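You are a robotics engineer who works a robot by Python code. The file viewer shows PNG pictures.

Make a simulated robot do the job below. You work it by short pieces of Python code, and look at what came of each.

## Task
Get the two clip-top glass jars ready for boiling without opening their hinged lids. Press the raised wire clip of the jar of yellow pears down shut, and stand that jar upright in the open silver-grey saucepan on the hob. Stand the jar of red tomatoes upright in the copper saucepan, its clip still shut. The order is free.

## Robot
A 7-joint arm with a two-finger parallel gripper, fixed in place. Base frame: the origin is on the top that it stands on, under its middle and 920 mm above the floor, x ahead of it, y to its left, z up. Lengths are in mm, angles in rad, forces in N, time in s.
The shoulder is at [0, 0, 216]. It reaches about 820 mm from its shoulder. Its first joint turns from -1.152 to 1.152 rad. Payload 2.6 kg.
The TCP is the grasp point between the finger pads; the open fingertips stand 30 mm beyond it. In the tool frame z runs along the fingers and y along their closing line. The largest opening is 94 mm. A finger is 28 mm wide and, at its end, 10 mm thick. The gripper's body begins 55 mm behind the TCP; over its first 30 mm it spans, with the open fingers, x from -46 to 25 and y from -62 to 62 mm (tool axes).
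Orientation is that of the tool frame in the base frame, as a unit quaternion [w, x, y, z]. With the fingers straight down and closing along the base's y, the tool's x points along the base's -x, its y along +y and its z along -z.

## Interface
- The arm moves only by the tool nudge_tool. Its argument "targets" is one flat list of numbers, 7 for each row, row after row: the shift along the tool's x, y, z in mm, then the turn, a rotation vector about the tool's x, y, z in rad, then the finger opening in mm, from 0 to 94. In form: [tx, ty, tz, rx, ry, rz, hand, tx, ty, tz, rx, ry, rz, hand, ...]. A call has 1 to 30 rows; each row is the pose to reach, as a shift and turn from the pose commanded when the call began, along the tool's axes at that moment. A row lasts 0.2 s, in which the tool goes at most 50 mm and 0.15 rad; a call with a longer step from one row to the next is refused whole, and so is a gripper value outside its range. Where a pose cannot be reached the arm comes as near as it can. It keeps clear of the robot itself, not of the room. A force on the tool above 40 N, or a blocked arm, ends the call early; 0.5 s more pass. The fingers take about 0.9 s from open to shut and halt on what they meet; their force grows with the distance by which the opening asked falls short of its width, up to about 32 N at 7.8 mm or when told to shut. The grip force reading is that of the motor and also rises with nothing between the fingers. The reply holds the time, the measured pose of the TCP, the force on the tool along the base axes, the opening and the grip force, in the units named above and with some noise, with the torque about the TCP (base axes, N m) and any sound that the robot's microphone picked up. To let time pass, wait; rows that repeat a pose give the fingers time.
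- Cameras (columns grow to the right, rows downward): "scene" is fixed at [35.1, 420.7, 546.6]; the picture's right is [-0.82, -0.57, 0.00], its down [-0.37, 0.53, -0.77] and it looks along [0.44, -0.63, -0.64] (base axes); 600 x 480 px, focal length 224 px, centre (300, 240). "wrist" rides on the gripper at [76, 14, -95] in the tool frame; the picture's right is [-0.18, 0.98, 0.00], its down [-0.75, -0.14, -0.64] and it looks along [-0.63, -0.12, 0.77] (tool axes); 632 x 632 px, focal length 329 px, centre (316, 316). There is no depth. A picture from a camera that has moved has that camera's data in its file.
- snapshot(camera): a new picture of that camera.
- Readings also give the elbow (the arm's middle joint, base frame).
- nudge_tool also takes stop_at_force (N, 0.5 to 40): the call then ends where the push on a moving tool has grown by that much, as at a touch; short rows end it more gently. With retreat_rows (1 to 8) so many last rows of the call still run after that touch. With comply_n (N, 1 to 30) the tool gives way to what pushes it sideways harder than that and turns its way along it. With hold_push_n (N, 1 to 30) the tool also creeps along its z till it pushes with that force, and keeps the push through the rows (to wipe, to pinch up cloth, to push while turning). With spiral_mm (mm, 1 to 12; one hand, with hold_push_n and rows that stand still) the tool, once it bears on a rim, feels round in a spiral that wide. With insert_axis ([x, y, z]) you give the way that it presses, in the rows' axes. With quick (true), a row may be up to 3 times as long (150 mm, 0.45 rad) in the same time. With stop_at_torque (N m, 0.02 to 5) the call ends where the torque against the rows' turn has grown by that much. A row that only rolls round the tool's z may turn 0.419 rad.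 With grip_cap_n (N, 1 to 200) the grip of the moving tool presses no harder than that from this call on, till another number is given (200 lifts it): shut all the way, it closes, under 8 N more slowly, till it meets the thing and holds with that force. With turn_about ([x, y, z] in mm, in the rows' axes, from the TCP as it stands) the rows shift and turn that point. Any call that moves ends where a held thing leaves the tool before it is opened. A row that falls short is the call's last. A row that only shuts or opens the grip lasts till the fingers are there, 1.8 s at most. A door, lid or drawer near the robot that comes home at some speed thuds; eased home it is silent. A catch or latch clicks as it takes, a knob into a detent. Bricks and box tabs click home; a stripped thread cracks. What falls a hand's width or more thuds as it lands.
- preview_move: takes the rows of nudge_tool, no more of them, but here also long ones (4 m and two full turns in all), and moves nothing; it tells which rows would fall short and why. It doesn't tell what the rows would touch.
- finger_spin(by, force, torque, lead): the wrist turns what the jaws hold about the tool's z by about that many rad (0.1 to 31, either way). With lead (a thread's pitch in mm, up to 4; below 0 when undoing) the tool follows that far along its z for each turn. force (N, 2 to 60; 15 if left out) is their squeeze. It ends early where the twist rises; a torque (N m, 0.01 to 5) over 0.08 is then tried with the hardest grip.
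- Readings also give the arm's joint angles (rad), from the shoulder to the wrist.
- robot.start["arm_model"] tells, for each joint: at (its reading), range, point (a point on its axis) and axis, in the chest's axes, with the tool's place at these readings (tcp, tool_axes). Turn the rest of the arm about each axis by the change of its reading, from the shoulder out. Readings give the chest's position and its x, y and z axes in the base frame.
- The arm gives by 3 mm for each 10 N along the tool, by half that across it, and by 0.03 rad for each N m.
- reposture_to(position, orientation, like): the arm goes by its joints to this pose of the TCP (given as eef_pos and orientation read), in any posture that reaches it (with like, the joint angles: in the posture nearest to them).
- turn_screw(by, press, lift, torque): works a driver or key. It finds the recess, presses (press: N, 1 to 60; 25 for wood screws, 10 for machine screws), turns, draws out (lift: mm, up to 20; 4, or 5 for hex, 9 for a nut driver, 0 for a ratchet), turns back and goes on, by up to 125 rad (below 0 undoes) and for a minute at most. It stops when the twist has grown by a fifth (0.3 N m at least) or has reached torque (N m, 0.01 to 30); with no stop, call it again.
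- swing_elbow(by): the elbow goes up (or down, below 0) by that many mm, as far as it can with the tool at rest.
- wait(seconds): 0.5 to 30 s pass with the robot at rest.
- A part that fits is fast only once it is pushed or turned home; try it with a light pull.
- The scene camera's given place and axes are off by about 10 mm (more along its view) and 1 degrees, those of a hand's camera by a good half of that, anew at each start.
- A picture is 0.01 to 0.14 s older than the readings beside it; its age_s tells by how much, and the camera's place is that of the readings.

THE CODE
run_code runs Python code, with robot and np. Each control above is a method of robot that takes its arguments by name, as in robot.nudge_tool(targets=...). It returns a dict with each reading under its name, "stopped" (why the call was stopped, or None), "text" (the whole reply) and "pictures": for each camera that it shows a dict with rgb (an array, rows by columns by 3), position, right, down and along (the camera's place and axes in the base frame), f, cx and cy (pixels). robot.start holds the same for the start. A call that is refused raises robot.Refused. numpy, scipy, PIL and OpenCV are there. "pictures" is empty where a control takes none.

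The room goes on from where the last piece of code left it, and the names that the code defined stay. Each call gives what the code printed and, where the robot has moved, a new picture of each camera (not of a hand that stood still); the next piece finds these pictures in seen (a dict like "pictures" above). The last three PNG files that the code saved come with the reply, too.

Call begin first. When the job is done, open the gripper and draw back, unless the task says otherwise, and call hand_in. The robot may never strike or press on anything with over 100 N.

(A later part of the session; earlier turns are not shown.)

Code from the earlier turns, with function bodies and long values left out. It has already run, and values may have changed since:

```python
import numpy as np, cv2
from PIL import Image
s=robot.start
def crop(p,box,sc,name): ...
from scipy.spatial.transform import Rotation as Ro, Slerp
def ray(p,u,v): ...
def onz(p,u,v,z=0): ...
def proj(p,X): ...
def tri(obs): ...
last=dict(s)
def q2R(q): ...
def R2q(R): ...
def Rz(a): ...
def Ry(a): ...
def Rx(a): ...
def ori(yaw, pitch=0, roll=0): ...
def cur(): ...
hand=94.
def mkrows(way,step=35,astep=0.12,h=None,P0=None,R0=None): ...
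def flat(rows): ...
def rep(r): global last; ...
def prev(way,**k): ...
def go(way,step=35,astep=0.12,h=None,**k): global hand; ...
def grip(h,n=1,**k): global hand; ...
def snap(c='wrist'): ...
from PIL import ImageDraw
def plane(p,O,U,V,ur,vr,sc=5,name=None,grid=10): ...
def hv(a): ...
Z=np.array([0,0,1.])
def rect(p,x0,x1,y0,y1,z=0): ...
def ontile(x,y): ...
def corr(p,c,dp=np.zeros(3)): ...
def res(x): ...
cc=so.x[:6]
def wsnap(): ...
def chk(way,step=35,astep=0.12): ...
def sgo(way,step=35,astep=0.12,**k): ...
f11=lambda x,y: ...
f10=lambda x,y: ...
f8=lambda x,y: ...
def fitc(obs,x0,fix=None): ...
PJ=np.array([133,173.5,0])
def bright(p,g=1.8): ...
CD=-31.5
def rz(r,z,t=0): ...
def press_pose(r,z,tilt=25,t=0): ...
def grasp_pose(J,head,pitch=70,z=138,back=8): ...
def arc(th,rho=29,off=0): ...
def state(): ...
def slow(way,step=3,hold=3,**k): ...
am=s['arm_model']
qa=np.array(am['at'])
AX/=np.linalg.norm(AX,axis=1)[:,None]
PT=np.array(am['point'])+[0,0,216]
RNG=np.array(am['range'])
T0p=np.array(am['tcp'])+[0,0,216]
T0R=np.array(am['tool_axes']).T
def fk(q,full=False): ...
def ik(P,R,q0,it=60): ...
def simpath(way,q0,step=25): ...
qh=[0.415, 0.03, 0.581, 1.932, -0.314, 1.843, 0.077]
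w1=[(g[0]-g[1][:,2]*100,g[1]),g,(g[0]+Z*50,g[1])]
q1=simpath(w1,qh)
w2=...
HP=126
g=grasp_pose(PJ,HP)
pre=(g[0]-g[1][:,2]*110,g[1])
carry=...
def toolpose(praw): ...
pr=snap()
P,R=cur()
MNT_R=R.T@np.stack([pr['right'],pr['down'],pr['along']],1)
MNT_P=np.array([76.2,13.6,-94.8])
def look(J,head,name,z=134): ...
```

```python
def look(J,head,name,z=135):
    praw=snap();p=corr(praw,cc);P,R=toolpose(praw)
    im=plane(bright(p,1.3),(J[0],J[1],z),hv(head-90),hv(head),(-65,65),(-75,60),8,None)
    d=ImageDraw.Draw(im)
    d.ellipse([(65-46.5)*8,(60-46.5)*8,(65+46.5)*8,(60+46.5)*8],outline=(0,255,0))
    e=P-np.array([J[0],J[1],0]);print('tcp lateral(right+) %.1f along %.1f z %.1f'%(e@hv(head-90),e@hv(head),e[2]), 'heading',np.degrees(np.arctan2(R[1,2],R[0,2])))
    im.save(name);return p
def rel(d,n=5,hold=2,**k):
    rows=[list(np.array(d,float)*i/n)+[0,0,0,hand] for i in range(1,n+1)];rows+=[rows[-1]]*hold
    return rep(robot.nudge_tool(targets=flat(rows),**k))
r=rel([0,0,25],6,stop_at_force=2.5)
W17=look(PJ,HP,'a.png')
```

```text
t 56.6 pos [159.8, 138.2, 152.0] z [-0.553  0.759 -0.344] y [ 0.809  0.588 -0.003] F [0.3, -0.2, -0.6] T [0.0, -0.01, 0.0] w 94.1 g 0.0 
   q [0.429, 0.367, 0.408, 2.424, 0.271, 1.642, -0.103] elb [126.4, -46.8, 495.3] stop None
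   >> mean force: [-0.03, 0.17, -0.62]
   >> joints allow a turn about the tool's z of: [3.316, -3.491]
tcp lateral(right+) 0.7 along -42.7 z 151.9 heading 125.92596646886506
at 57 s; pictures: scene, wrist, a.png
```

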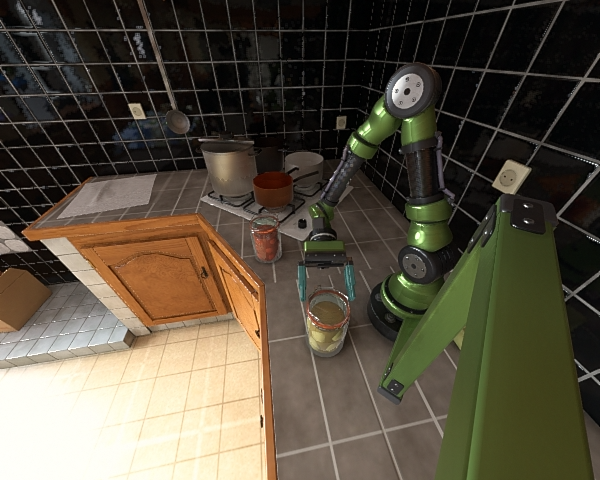

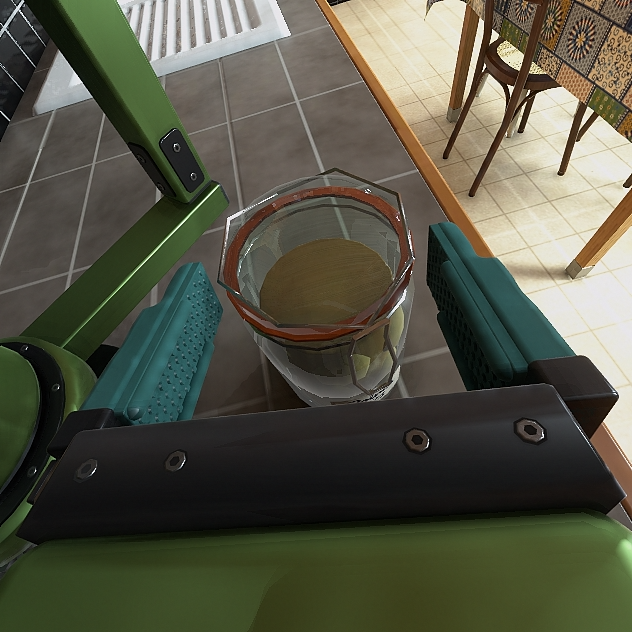

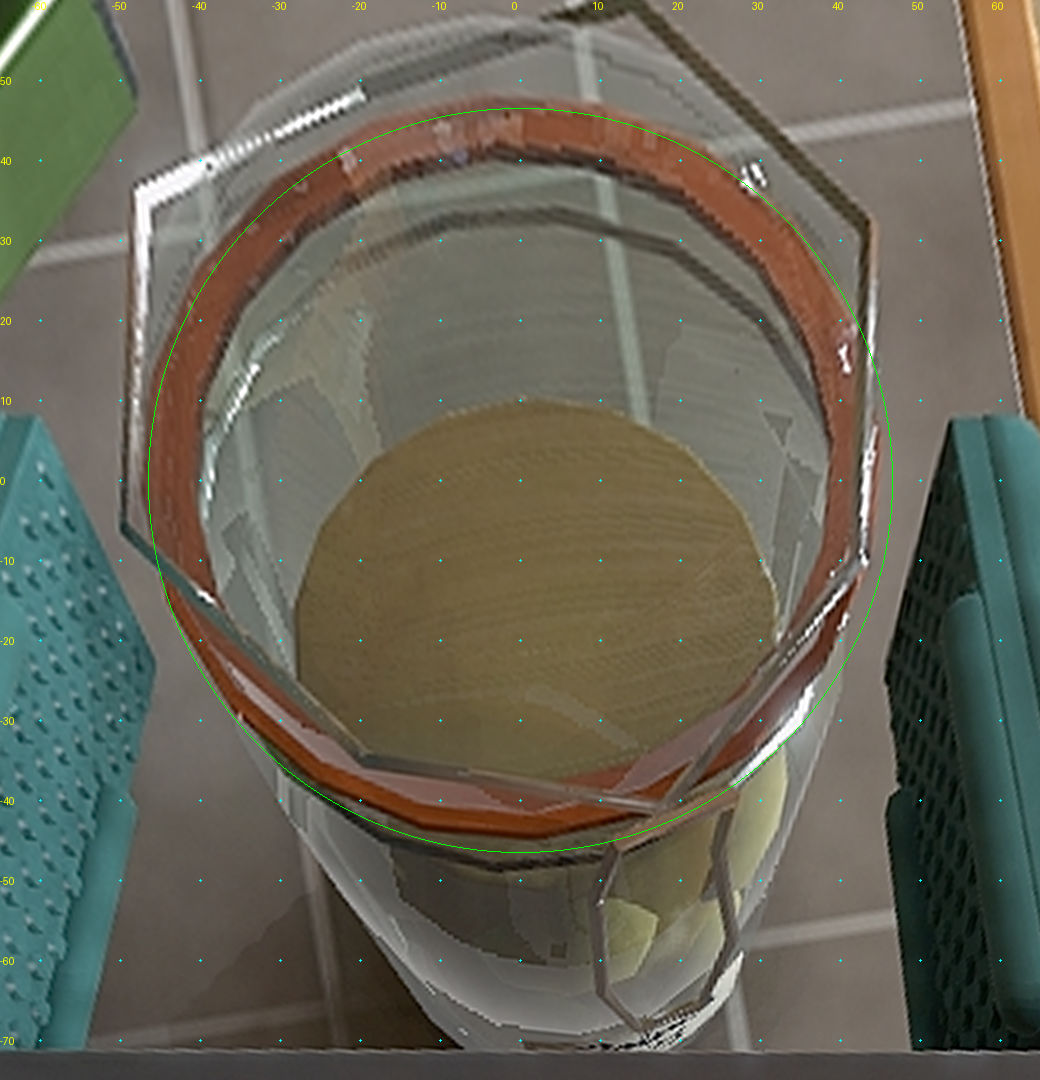

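```python
r=rel([0,-0.9,12],5,stop_at_force=2.5)
if not r['stopped']:
    r=rel([0,0,12],6,stop_at_force=2.5)
W18=look(PJ,HP,'a.png')
```

```text
t 58.2 pos [152.4, 148.2, 149.6] z [-0.55   0.761 -0.345] y [ 0.811  0.585 -0.002] F [-0.3, -0.2, 0.5] T [0.0, -0.02, 0.0] w 94.1 g 0.0 
   q [0.405, 0.368, 0.415, 2.449, 0.316, 1.602, -0.098] elb [128.8, -46.0, 497.8] stop None
   >> mean force: [0.07, -0.17, -0.08]
   >> joints allow a turn about the tool's z of: [3.316, -3.491]
t 60.0 pos [145.9, 157.0, 143.9] z [-0.551  0.761 -0.342] y [ 0.81   0.586 -0.002] F [-0.3, 0.2, -0.2] T [0.01, -0.02, 0.01] w 94.1 g 0.1 
   q [0.38, 0.375, 0.422, 2.473, 0.365, 1.559, -0.094] elb [132.0, -40.3, 494.0] stop None
   >> mean force: [-0.05, -0.17, -0.07]
   >> joints allow a turn about the tool's z of: [3.316, -3.665]
tcp lateral(right+) 2.7 along -21.2 z 145.2 heading 125.93484749120623
at 60 s; pictures: scene, wrist, a.png
```

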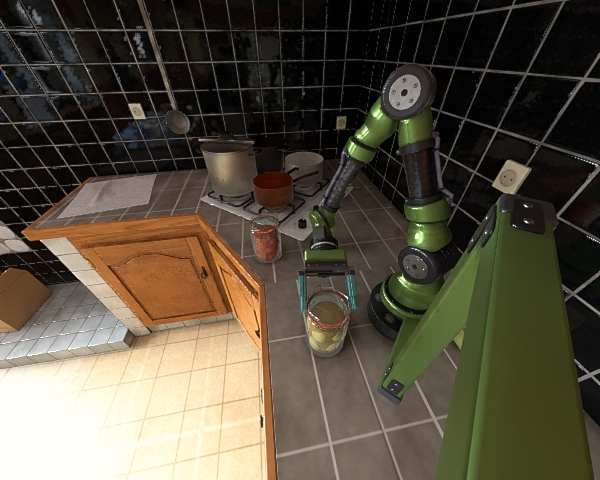

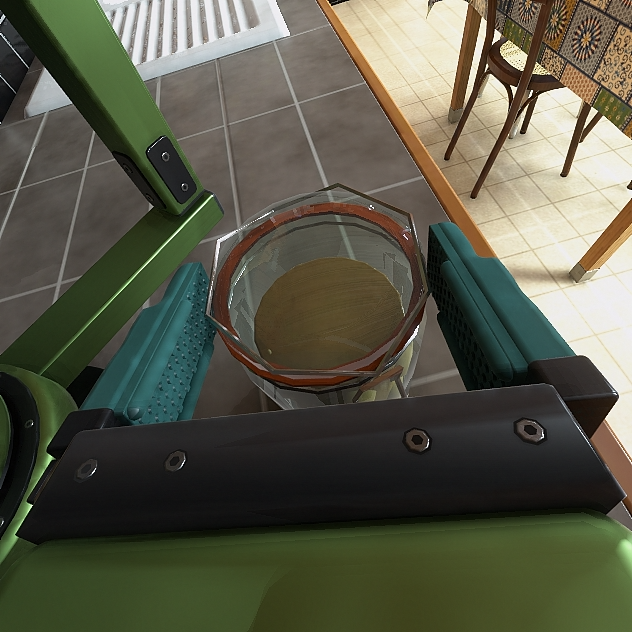

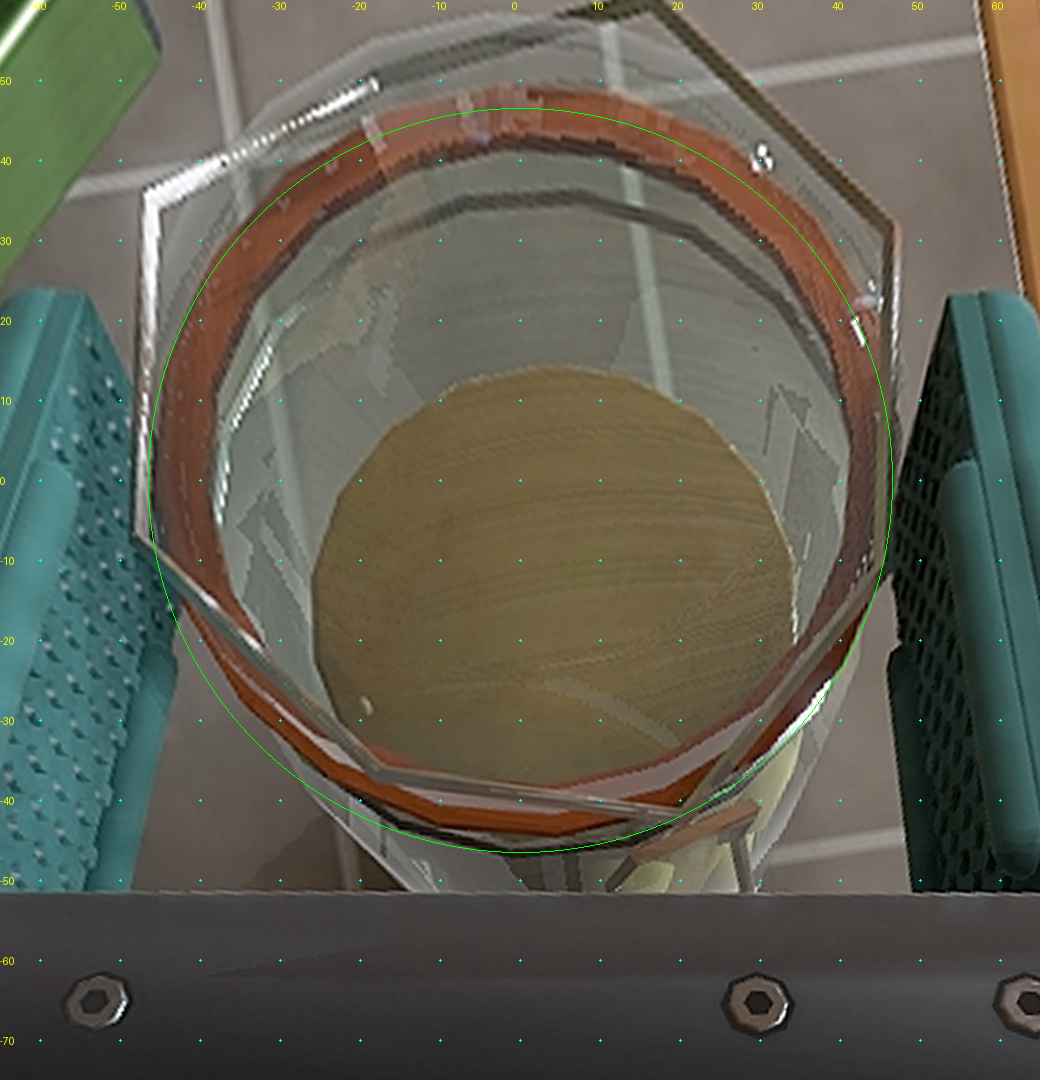

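```python
r=rel([1,-0.3,15],7,stop_at_force=2.5)
W19=look(PJ,HP,'a.png')
if not r['stopped']:
    grip(88);grip(0,n=3)
    rep(robot.wait(seconds=0.6))
    W20=look(PJ,HP,'b.png')
```

```text
t 62.0 pos [137.7, 169.3, 141.6] z [-0.552  0.759 -0.345] y [ 0.809  0.587 -0.002] F [0.1, 0.1, 0.5] T [0.02, -0.01, -0.01] w 94.1 g 0.1 
   q [0.346, 0.379, 0.435, 2.503, 0.433, 1.506, -0.091] elb [134.5, -34.6, 494.9] stop None
   >> mean force: [0.13, -0.15, 0.52]
   >> joints allow a turn about the tool's z of: [3.316, -3.84]
tcp lateral(right+) 1.1 along -5.4 z 141.1 heading 125.98434967045215
t 62.6 pos [137.9, 169.3, 141.6] z [-0.551  0.761 -0.343] y [ 0.811  0.585 -0.003] F [-0.3, 0.7, -0.1] T [0.0, 0.0, -0.04] w 87.6 g 0.3 
   q [0.346, 0.379, 0.435, 2.503, 0.433, 1.506, -0.091] elb [134.5, -34.6, 494.9] stop None
   >> mean force: [-0.35, 0.65, -0.07]
   >> joints allow a turn about the tool's z of: [3.316, -3.84]
t 63.6 pos [138.0, 169.4, 141.7] z [-0.551  0.761 -0.343] y [ 0.811  0.585 -0.003] F [1.0, 1.0, 0.2] T [-0.03, 0.03, -0.01] w 87.4 g 31.6 
   q [0.346, 0.379, 0.435, 2.503, 0.433, 1.506, -0.091] elb [134.5, -34.6, 494.9] stop None
   >> mean force: [0.54, 0.68, 0.05]
   >> joints allow a turn about the tool's z of: [3.316, -3.84]
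t 64.2 pos [138.0, 169.4, 141.7] z [-0.551  0.761 -0.343] y [ 0.811  0.585 -0.003] F [-0.2, 0.0, -0.2] T [-0.01, 0.06, 0.01] w 87.4 g 32.1 
   q [0.346, 0.379, 0.435, 2.503, 0.433, 1.506, -0.091] elb [134.5, -34.6, 494.9] stop None
   >> mean force: [0.84, 0.55, 0.02]
tcp lateral(right+) 1.4 along -5.5 z 141.1 heading 125.95406361796933
at 64 s; pictures: scene, wrist, a.png, b.png
```

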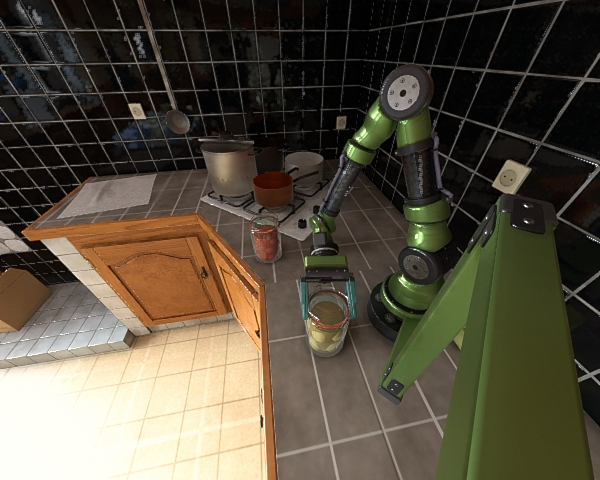

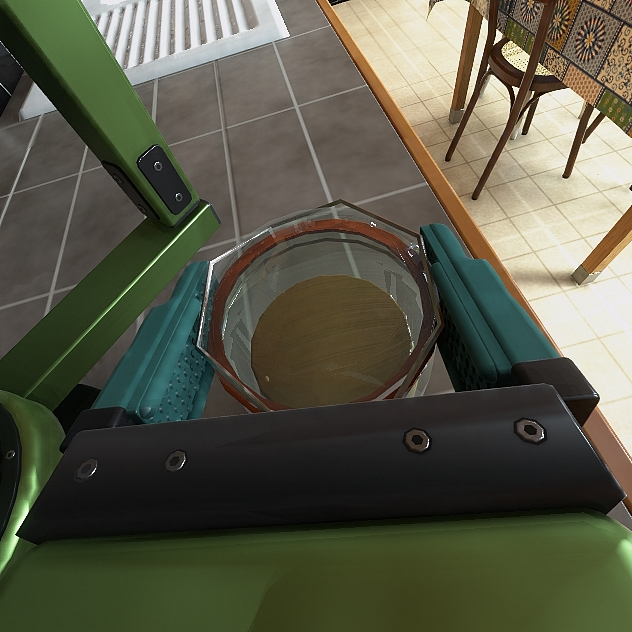

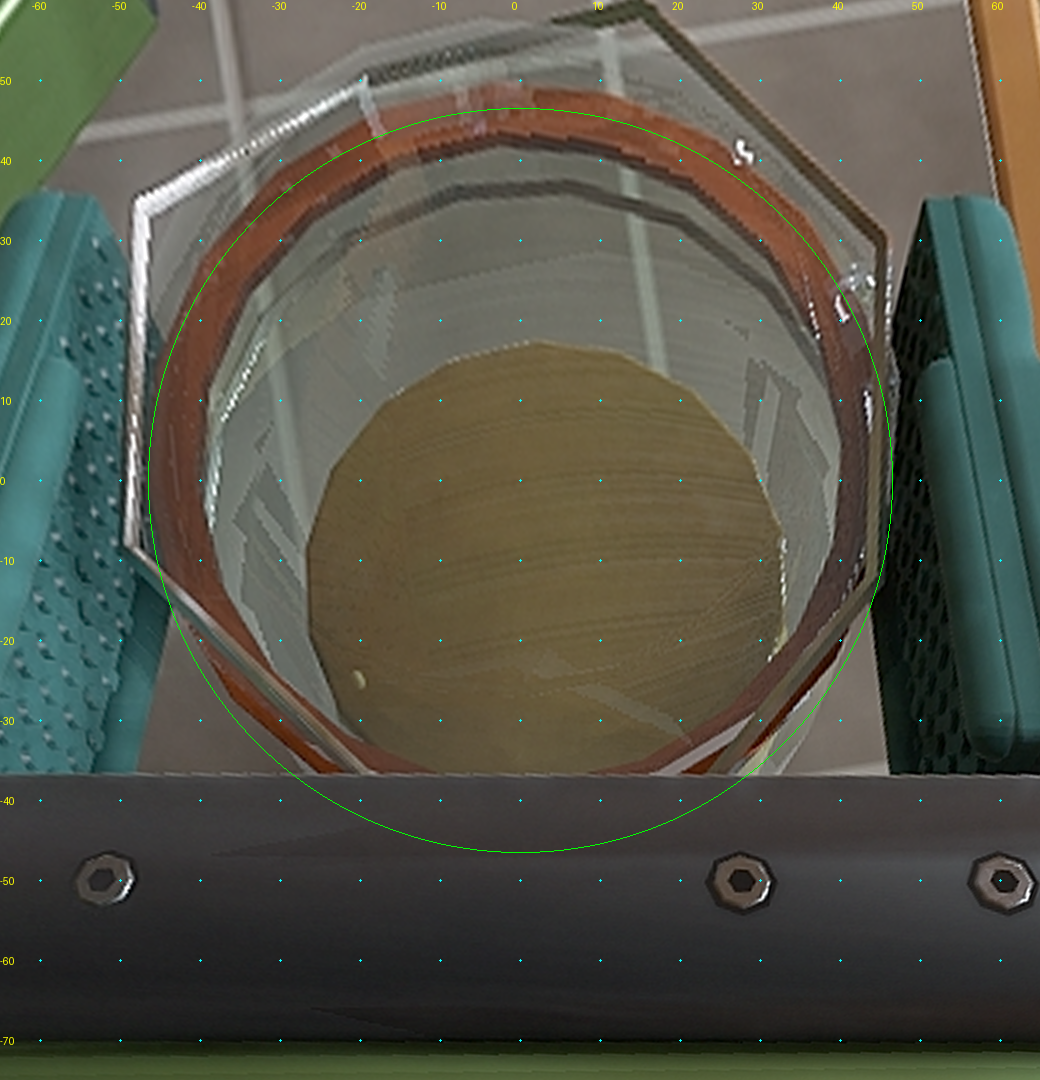

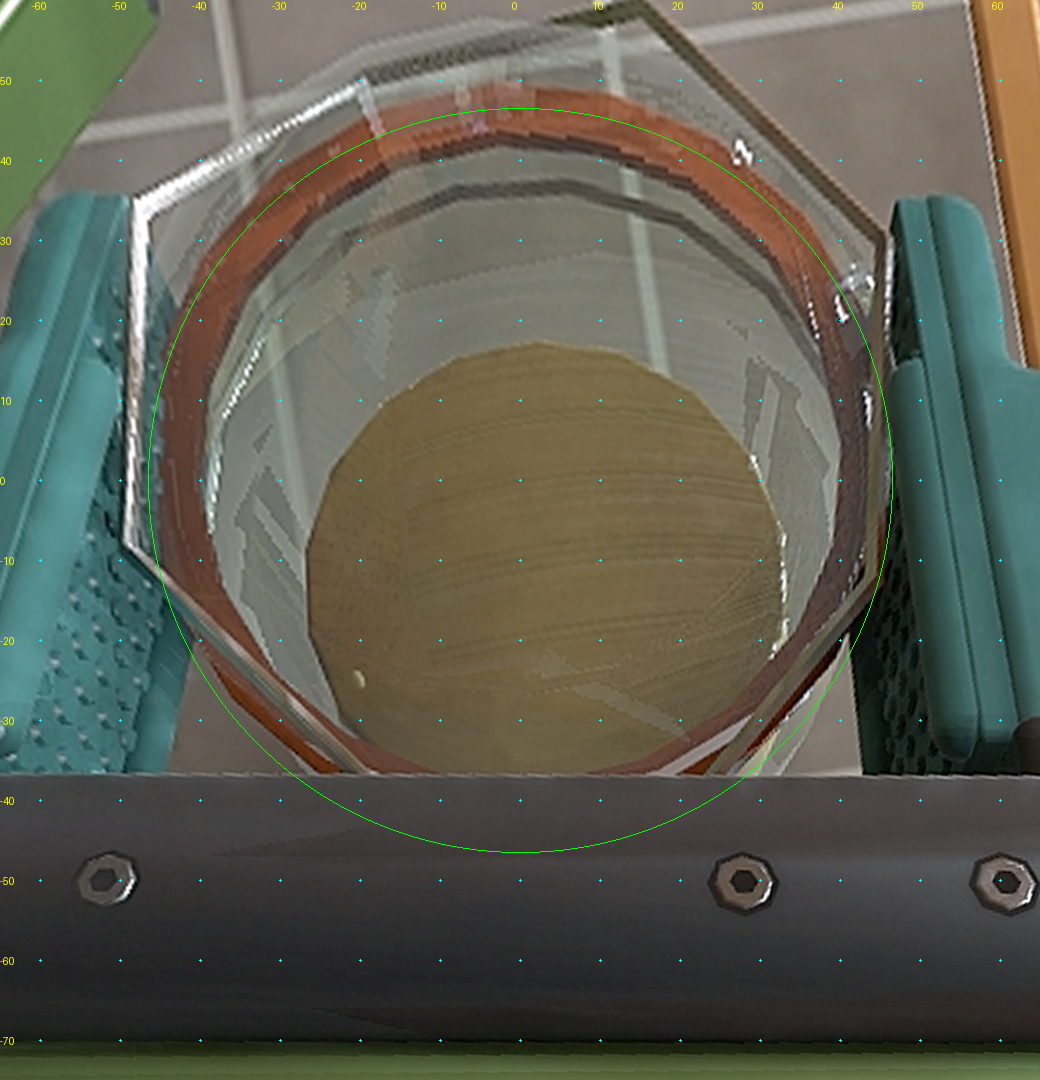

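```python
P,R=cur();Pg=P.copy();Rg=R.copy()
r=slow([(P+Z*15,R)],step=2.5)
rep(robot.wait(seconds=2))
W21=wsnap()
Image.fromarray(np.hstack([W20['rgb'][170:430,170:470],W21['rgb'][170:430,170:470]])).resize((1500,650),Image.LANCZOS).save('a.png')
crop(snap('scene'),(260,230,380,370),7,'b.png')
```

```text
t 66.1 pos [136.3, 168.6, 155.5] z [-0.552  0.759 -0.345] y [ 0.809  0.587 -0.002] F [-0.4, -0.3, -10.1] T [-0.08, -0.07, -0.02] w 87.4 g 31.9 
   q [0.36, 0.311, 0.449, 2.505, 0.41, 1.574, -0.082] elb [113.5, -30.0, 503.6] stop None
   >> mean force: [-0.09, 0.34, -10.46]
   >> joints allow a turn about the tool's z of: [3.316, -3.665]
t 68.1 pos [136.4, 168.6, 155.4] z [-0.552  0.759 -0.345] y [ 0.809  0.587 -0.002] F [0.3, -0.2, -10.2] T [-0.02, -0.03, -0.01] w 87.4 g 31.7 
   q [0.36, 0.312, 0.449, 2.505, 0.41, 1.574, -0.082] elb [115.3, -32.4, 506.2] stop None
   >> mean force: [0.12, -0.19, -10.75]
at 68 s; pictures: scene, wrist, a.png, b.png
```

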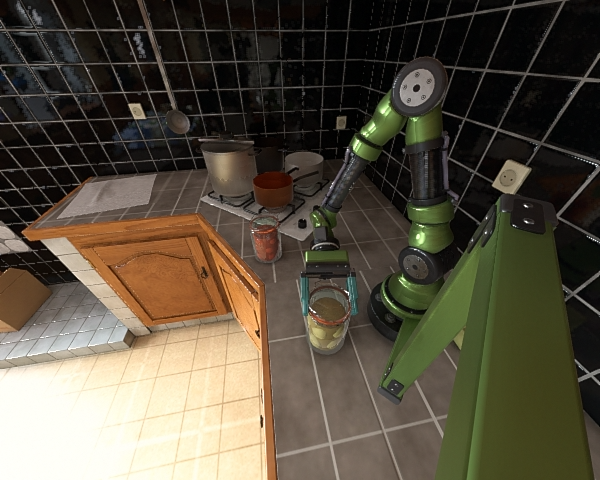

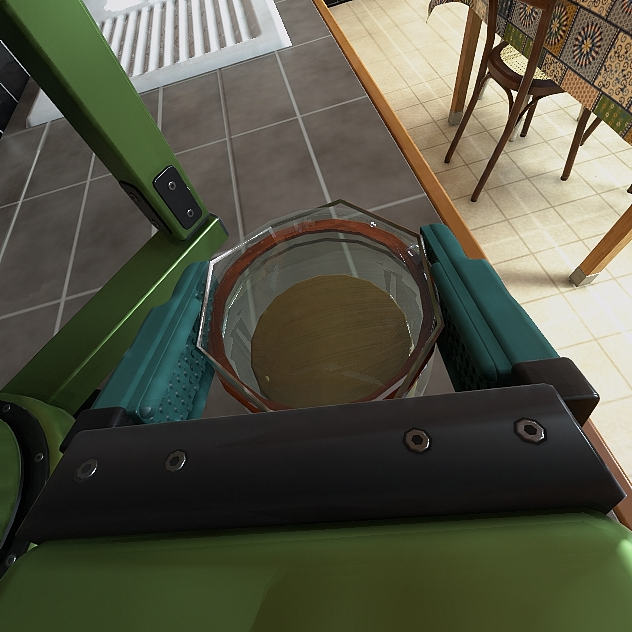

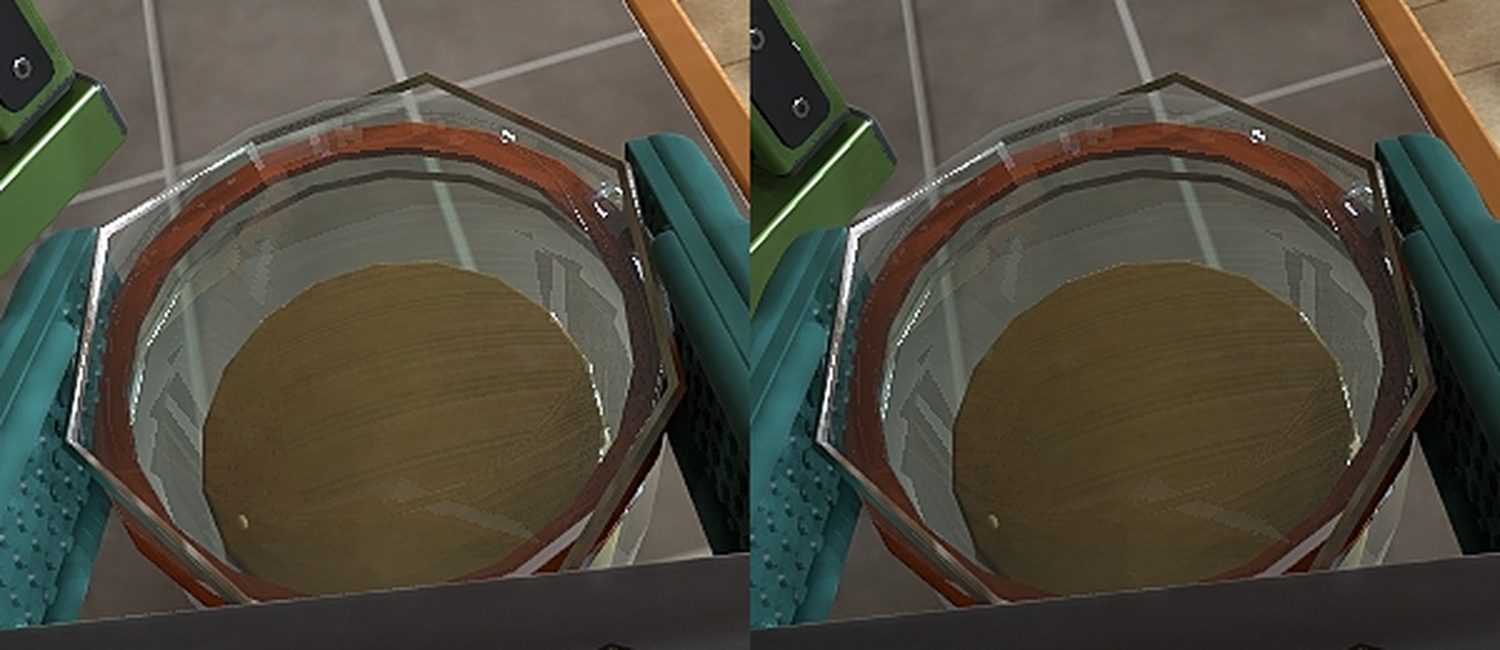

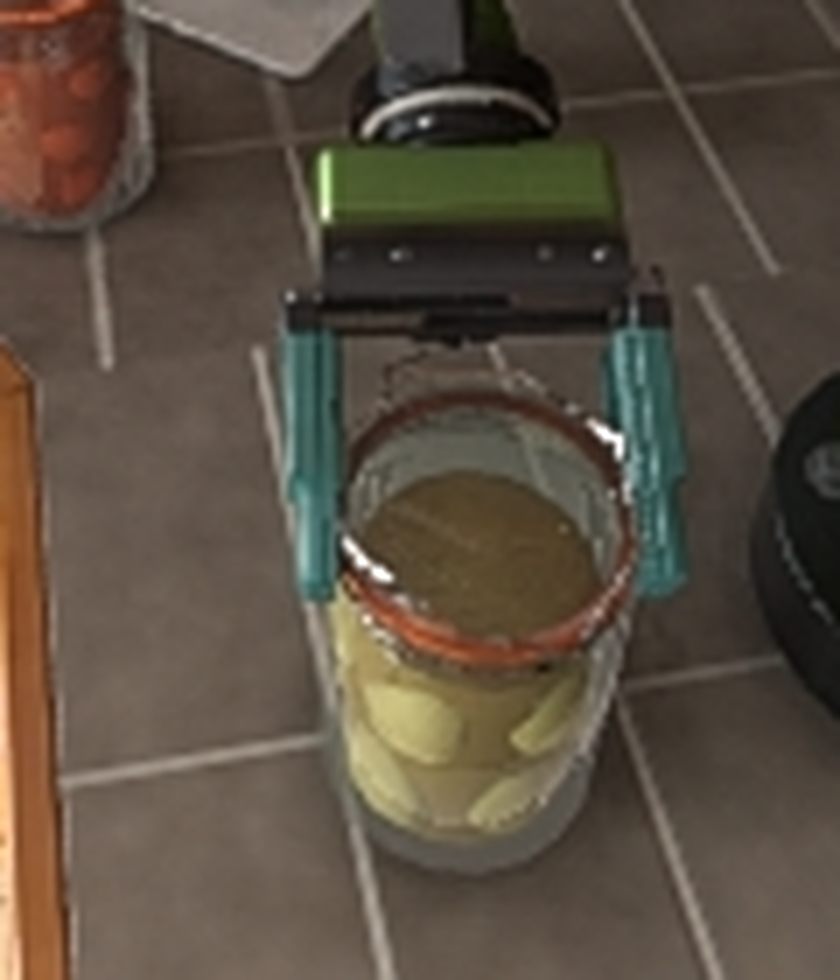

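```python
def ease(way,v=16,w=0.07,**k):
    P0,R0=cur();dense=np.array([[0]*6+[hand]]+mkrows(way,2,0.008,P0=P0,R0=R0))
    Rs=Ro.from_rotvec(dense[:,3:6])
    ds=np.maximum(np.linalg.norm(np.diff(dense[:,:3],axis=0),axis=1)/v,(Rs[:-1].inv()*Rs[1:]).magnitude()/w)
    S=np.r_[0,np.cumsum(ds)];n=int(np.ceil(S[-1]))+3
    assert n<=30,n
    sp=np.minimum(1,np.minimum(np.arange(1,n+1),np.arange(n,0,-1))/4.);u=np.cumsum(sp)/sp.sum()*S[-1]
    rows=np.stack([np.interp(u,S,dense[:,j]) for j in range(7)],1)
    pv=robot.preview_move(targets=flat(rows))
    if 'every row is in reach' not in pv['text']: raise Exception(pv['text'])
    return rep(robot.nudge_tool(targets=flat(rows),**k))
r=ease([grasp_pose((140,168),HP,z=200),grasp_pose((165,155),122,z=260),grasp_pose((270,110),100,z=330)])
W22=wsnap()
r=ease([grasp_pose((360,0),62,z=340),grasp_pose((410,-90),38,z=340)])
```

```text
t 72.3 pos [271.0, 101.8, 332.1] z [-0.166  0.928 -0.335] y [ 0.985  0.174 -0.005] F [-0.1, -0.6, -10.5] T [-0.09, 0.01, 0.0] w 87.4 g 31.9 
   q [0.574, 0.01, 0.305, 2.07, 0.272, 2.194, 0.166] elb [29.9, -9.8, 525.3] stop None
   >> joints allow a turn about the tool's z of: [2.793, -3.142]
t 76.4 pos [402.9, -96.0, 344.4] z [ 0.742  0.58  -0.336] y [ 0.616 -0.788 -0.001] F [0.3, -0.5, -10.3] T [-0.07, 0.08, 0.01] w 87.4 g 32.1 
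   q [0.754, 0.045, 0.063, 1.99, 0.922, 1.464, 0.763] elb [30.1, -25.1, 523.3] stop None
   >> joints allow a turn about the tool's z of: [2.094, -3.665]
at 76 s; pictures: scene, wrist
```

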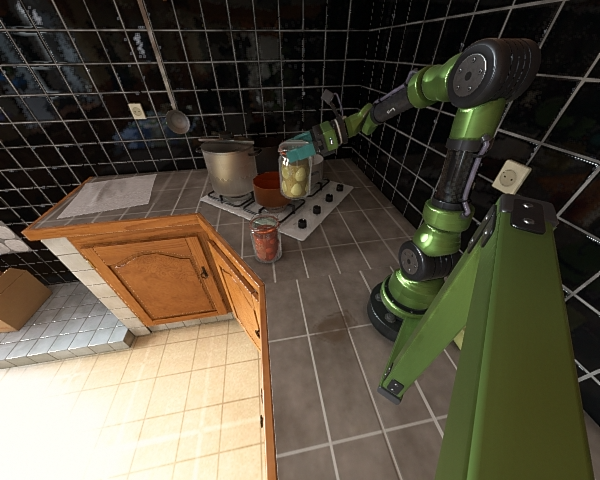

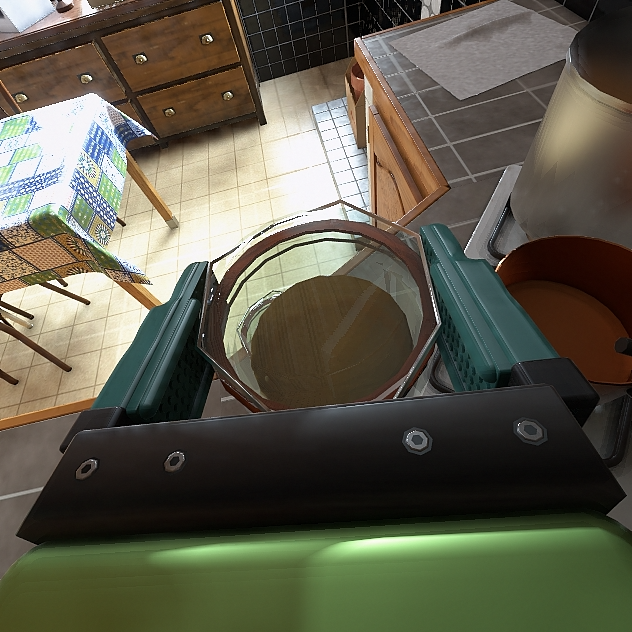

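```python
TP=(626,-463);HF=-28
w=[grasp_pose((460,-200),14,z=340),grasp_pose((520,-310),-8,z=340),grasp_pose((585,-410),-22,z=335),grasp_pose(TP,HF,z=315)]
simpath(w+[grasp_pose(TP,HF,z=192)],last['joint angles'])
assert chk(w+[grasp_pose(TP,HF,z=192)])
r=ease(w[:2])
r=ease(w[2:],v=12,w=0.04)
crop(snap('scene'),(230,90,390,230),6,'b.png')
```

```text
[ 453. -202.  343.] q [0.76 0.15 0.02 1.86 1.17 1.06 0.99] err 0.000 dq 0.09 elb [ 54. -50. 518.] wr [ 270. -247.  411.]
[ 513. -309.  343.] q [ 0.69  0.35 -0.03  1.59  1.35  0.63  1.27] err 0.000 dq 0.11 elb [102. -85. 497.] wr [ 326. -283.  411.]
[ 578. -407.  338.] q [ 0.58  0.69 -0.21  1.09  1.14  0.47  1.79] err 0.000 dq 0.18 elb [ 179. -124.  438.] wr [ 404. -337.  406.]
[ 619. -459.  318.] q [ 0.55  1.03 -0.48  0.58  0.95  0.56  2.26] err 0.000 dq 0.31 elb [ 231. -156.  355.] wr [ 453. -371.  386.]
[ 619. -459.  195.] q [0.72 1.07 0.09 0.85 1.38 0.18 1.54] err 0.000 dq 0.25 elb [ 215. -186.  341.] wr [ 453. -371.  263.]
t 80.3 pos [514.3, -307.6, 343.9] z [ 0.929 -0.14  -0.342] y [-0.146 -0.989  0.007] F [-0.1, -0.3, -11.1] T [0.05, 0.06, 0.02] w 87.4 g 32.3 
   q [0.731, 0.349, 0.03, 1.592, 1.349, 0.6, 1.269] elb [99.3, -88.4, 497.6] stop None
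   >> joints allow a turn about the tool's z of: [1.745, -4.363]
t 84.7 pos [619.4, -459.8, 316.7] z [ 0.833 -0.434 -0.344] y [-0.462 -0.887 -0.   ] F [0.2, 0.0, -10.9] T [0.02, 0.06, 0.02] w 87.4 g 32.1 
   q [0.56, 1.031, -0.454, 0.567, 0.929, 0.562, 2.258] elb [230.8, -158.8, 354.8] stop None
   >> joints allow a turn about the tool's z of: [0.698, -5.934]
at 85 s; pictures: scene, wrist, b.png
```

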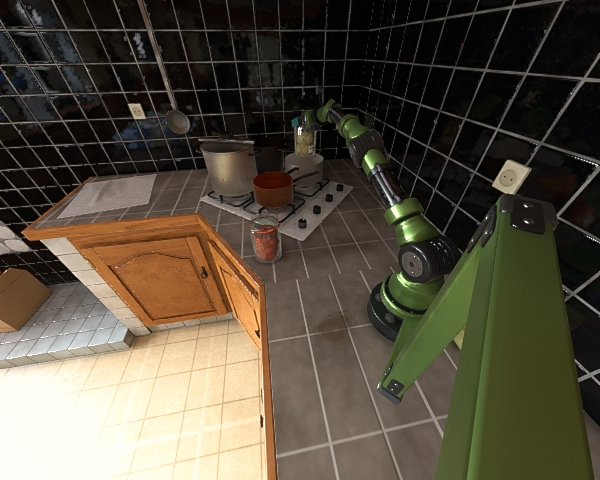

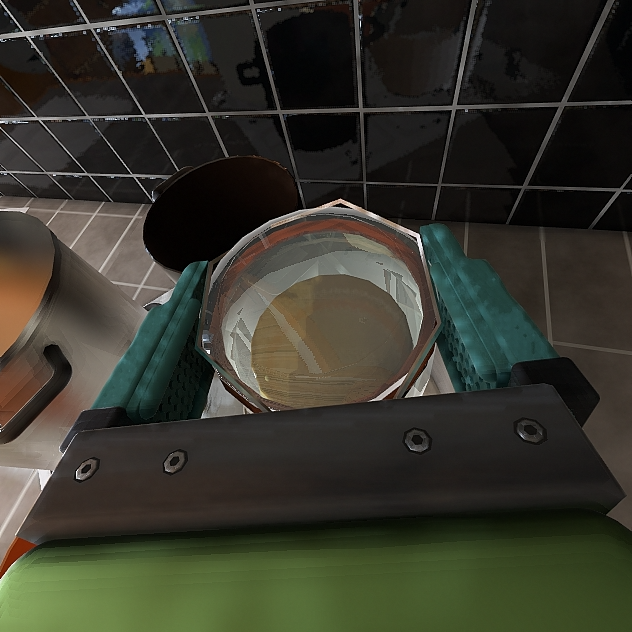

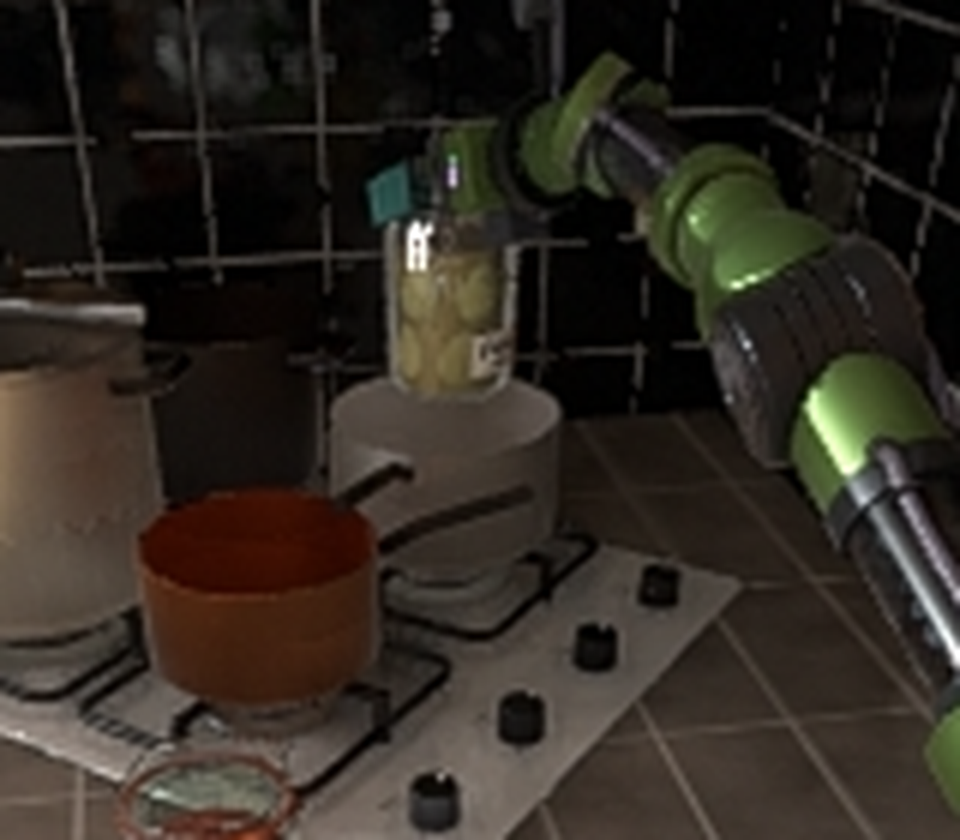

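```python
TP2=(635,-469)
w=[grasp_pose((632,-467),HF,z=280),grasp_pose(TP2,HF,z=255)]
assert chk(w+[grasp_pose(TP2,HF,z=185)])
r=slow(w,step=4,hold=2,stop_at_force=4)
if not r['stopped']:
    r=slow([grasp_pose(TP2,HF,z=208)],step=4,hold=2,stop_at_force=4)
crop(snap('scene'),(230,90,390,230),6,'b.png')
```

```text
t 88.5 pos [629.1, -465.2, 258.9] z [ 0.831 -0.44  -0.34 ] y [-0.469 -0.883 -0.005] F [-1.0, -0.7, -10.1] T [0.01, 0.08, 0.01] w 87.4 g 32.0 
   q [0.586, 1.084, -0.314, 0.635, 1.044, 0.412, 2.108] elb [235.1, -165.3, 339.2] stop None
   >> mean force: [0.31, 0.06, -11.06]
   >> joints allow a turn about the tool's z of: [0.873, -6.109]
t 92.1 pos [627.1, -465.4, 211.0] z [ 0.831 -0.438 -0.342] y [-0.467 -0.884 -0.003] F [0.1, 0.3, -11.5] T [0.06, 0.05, -0.01] w 87.4 g 32.4 
   q [0.646, 1.105, -0.106, 0.726, 1.178, 0.276, 1.855] elb [232.0, -175.9, 333.7] stop None
   >> mean force: [-0.07, 0.06, -10.47]
   >> joints allow a turn about the tool's z of: [1.222, -6.283]
at 92 s; pictures: scene, wrist, b.png
```

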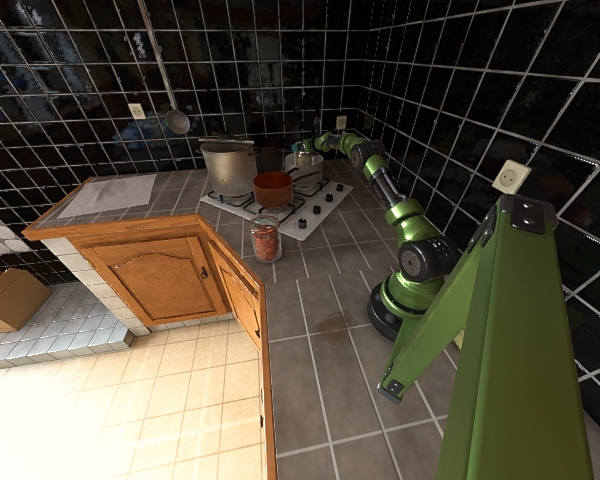

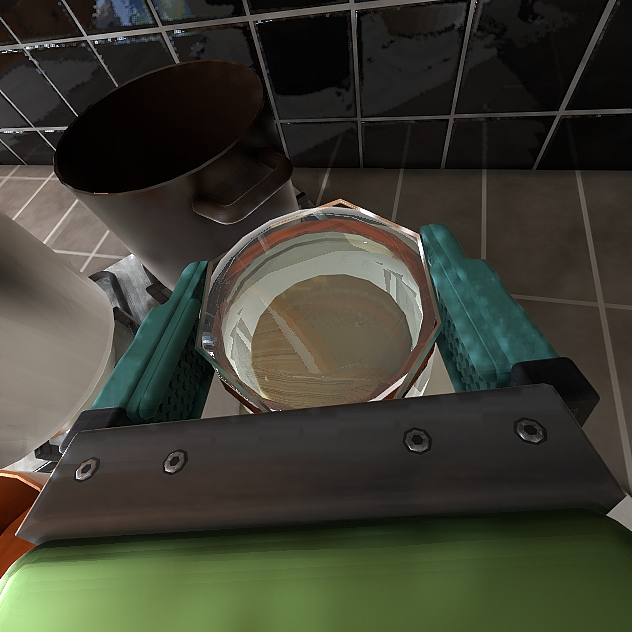

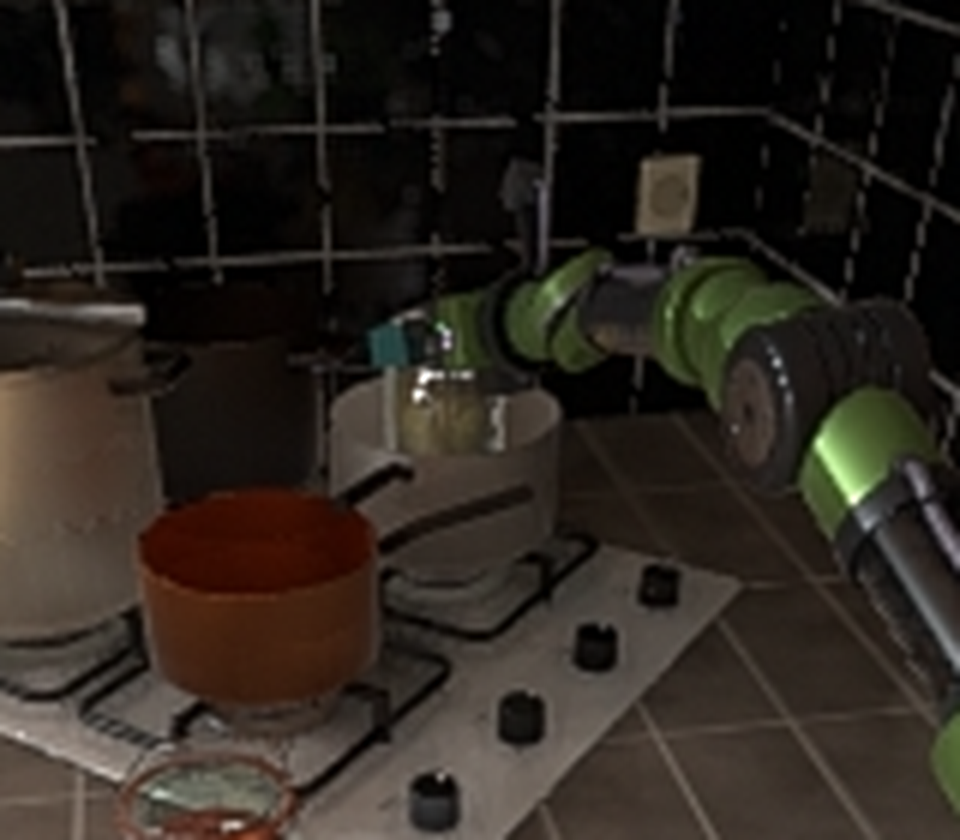

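```python
def down(d,n,hold=2,**k):
    P,R=cur();return rel(R.T@np.array([0,0,-d]),n,hold,**k)
r=down(24,20,stop_at_force=7)
rep(robot.wait(seconds=0.8))
```

```text
t 96.4 pos [627.9, -465.8, 192.4] z [ 0.83  -0.443 -0.341] y [-0.471 -0.882 -0.001] F [-1.4, -0.3, -5.7] T [0.05, 0.12, 0.04] w 87.4 g 31.1 
   q [0.679, 1.124, -0.016, 0.742, 1.23, 0.23, 1.749] elb [225.5, -181.7, 325.6] stop stopped in row 19: the force on the tool changed by as much as was asked; the commanded pose now lies on the row's line, as far along as the tool got
   >> joints allow a turn about the tool's z of: [1.222, -6.283]
   >> stopped in row 19: the force on the tool changed by as much as was asked; the commanded pose now lies on the row's line, as far along as the tool got
t 97.2 pos [628.0, -465.8, 192.4] z [ 0.83  -0.443 -0.341] y [-0.471 -0.882 -0.001] F [-0.6, 0.4, -6.6] T [0.04, 0.09, 0.01] w 87.4 g 32.1 
   q [0.679, 1.124, -0.016, 0.742, 1.23, 0.23, 1.749] elb [224.7, -184.2, 322.0] stop None
   >> mean force: [-0.59, 0.02, -6.67]
at 97 s; pictures: scene, wrist
```

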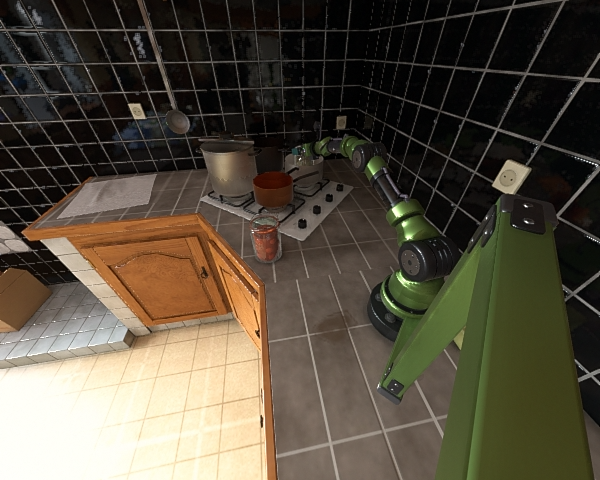

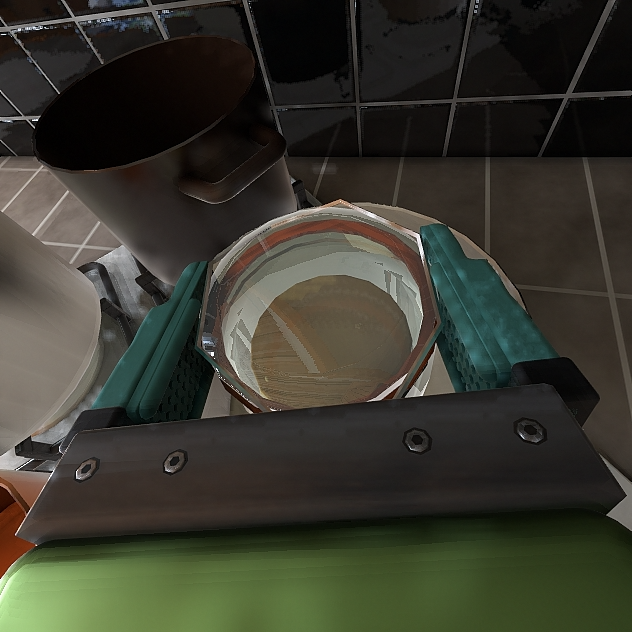

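```python
def mf(r):
    import re
    return np.array(eval(re.search(r'mean force: (\[.*?\])',r['text']).group(1)))
for i in range(4):
    r=down(0.7,1,hold=4)
    if mf(r)[2]>-1.5: break
```

```text
t 98.3 pos [628.2, -465.9, 192.4] z [ 0.83  -0.443 -0.341] y [-0.471 -0.882 -0.001] F [1.3, -0.8, -5.5] T [0.05, 0.13, 0.0] w 87.4 g 32.1 
   q [0.681, 1.126, -0.014, 0.74, 1.232, 0.229, 1.745] elb [228.2, -186.7, 324.0] stop None
   >> mean force: [-0.15, -0.47, -6.25]
   >> joints allow a turn about the tool's z of: [1.222, -6.283]
t 99.4 pos [628.2, -465.9, 192.4] z [ 0.83  -0.443 -0.341] y [-0.471 -0.882 -0.001] F [1.2, -1.6, -3.5] T [0.06, 0.08, 0.02] w 87.4 g 30.9 
   q [0.681, 1.126, -0.012, 0.74, 1.232, 0.229, 1.745] elb [228.2, -186.7, 324.0] stop None
   >> mean force: [0.84, -1.14, -3.53]
   >> joints allow a turn about the tool's z of: [1.222, -6.283]
t 100.5 pos [628.2, -465.9, 192.4] z [ 0.83  -0.441 -0.342] y [-0.47  -0.883 -0.002] F [1.6, -1.4, -3.3] T [0.04, 0.04, 0.01] w 87.4 g 32.1 
   q [0.681, 1.126, -0.012, 0.74, 1.232, 0.229, 1.744] elb [228.2, -186.7, 324.0] stop None
   >> mean force: [0.94, -0.88, -2.95]
   >> joints allow a turn about the tool's z of: [1.222, -6.283]
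t 101.6 pos [627.5, -465.3, 192.3] z [ 0.831 -0.441 -0.338] y [-0.47  -0.883 -0.003] F [0.5, -1.1, -0.6] T [0.03, -0.03, -0.05] w 87.4 g 31.7 
   q [0.689, 1.119, 0.014, 0.754, 1.248, 0.215, 1.714] elb [227.1, -181.1, 325.7] stop None
   >> mean force: [0.54, -0.81, -1.94]
   >> joints allow a turn about the tool's z of: [1.396, -6.283]
at 102 s; pictures: scene, wrist
```

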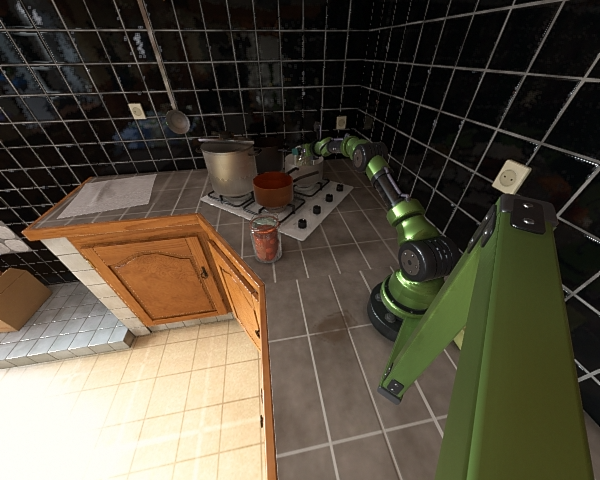

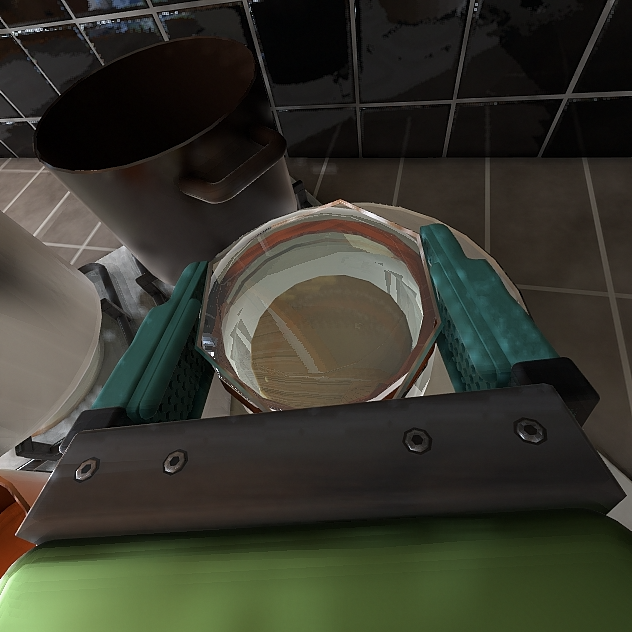

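```python
r=grip(94,n=4)
W23=look(TP2,HF,'a.png',z=186)
r=rel([0,0,-40],12,stop_at_force=3)
```

```text
t 103.9 pos [627.7, -464.6, 192.1] z [ 0.831 -0.44  -0.342] y [-0.468 -0.884 -0.001] F [0.1, -0.7, 0.1] T [0.03, 0.0, -0.02] w 94.1 g 0.1 
   q [0.688, 1.121, 0.009, 0.754, 1.244, 0.218, 1.719] elb [227.1, -181.1, 325.7] stop None
   >> mean force: [-0.25, -0.17, -0.65]
   >> joints allow a turn about the tool's z of: [1.396, -6.283]
tcp lateral(right+) -1.0 along -8.8 z 192.7 heading -27.94310600037717
t 106.9 pos [596.2, -447.3, 205.0] z [ 0.832 -0.439 -0.34 ] y [-0.467 -0.884 -0.003] F [-0.1, 0.2, -0.2] T [0.01, -0.01, 0.0] w 94.1 g 0.1 
   q [1.047, 1.056, 0.742, 1.061, 1.148, -0.124, 1.426] elb [156.0, -233.5, 353.0] stop None
   >> mean force: [0.11, -0.21, -0.39]
   >> joints allow a turn about the tool's z of: [1.745, -6.283]
at 107 s; pictures: scene, wrist, a.png
```

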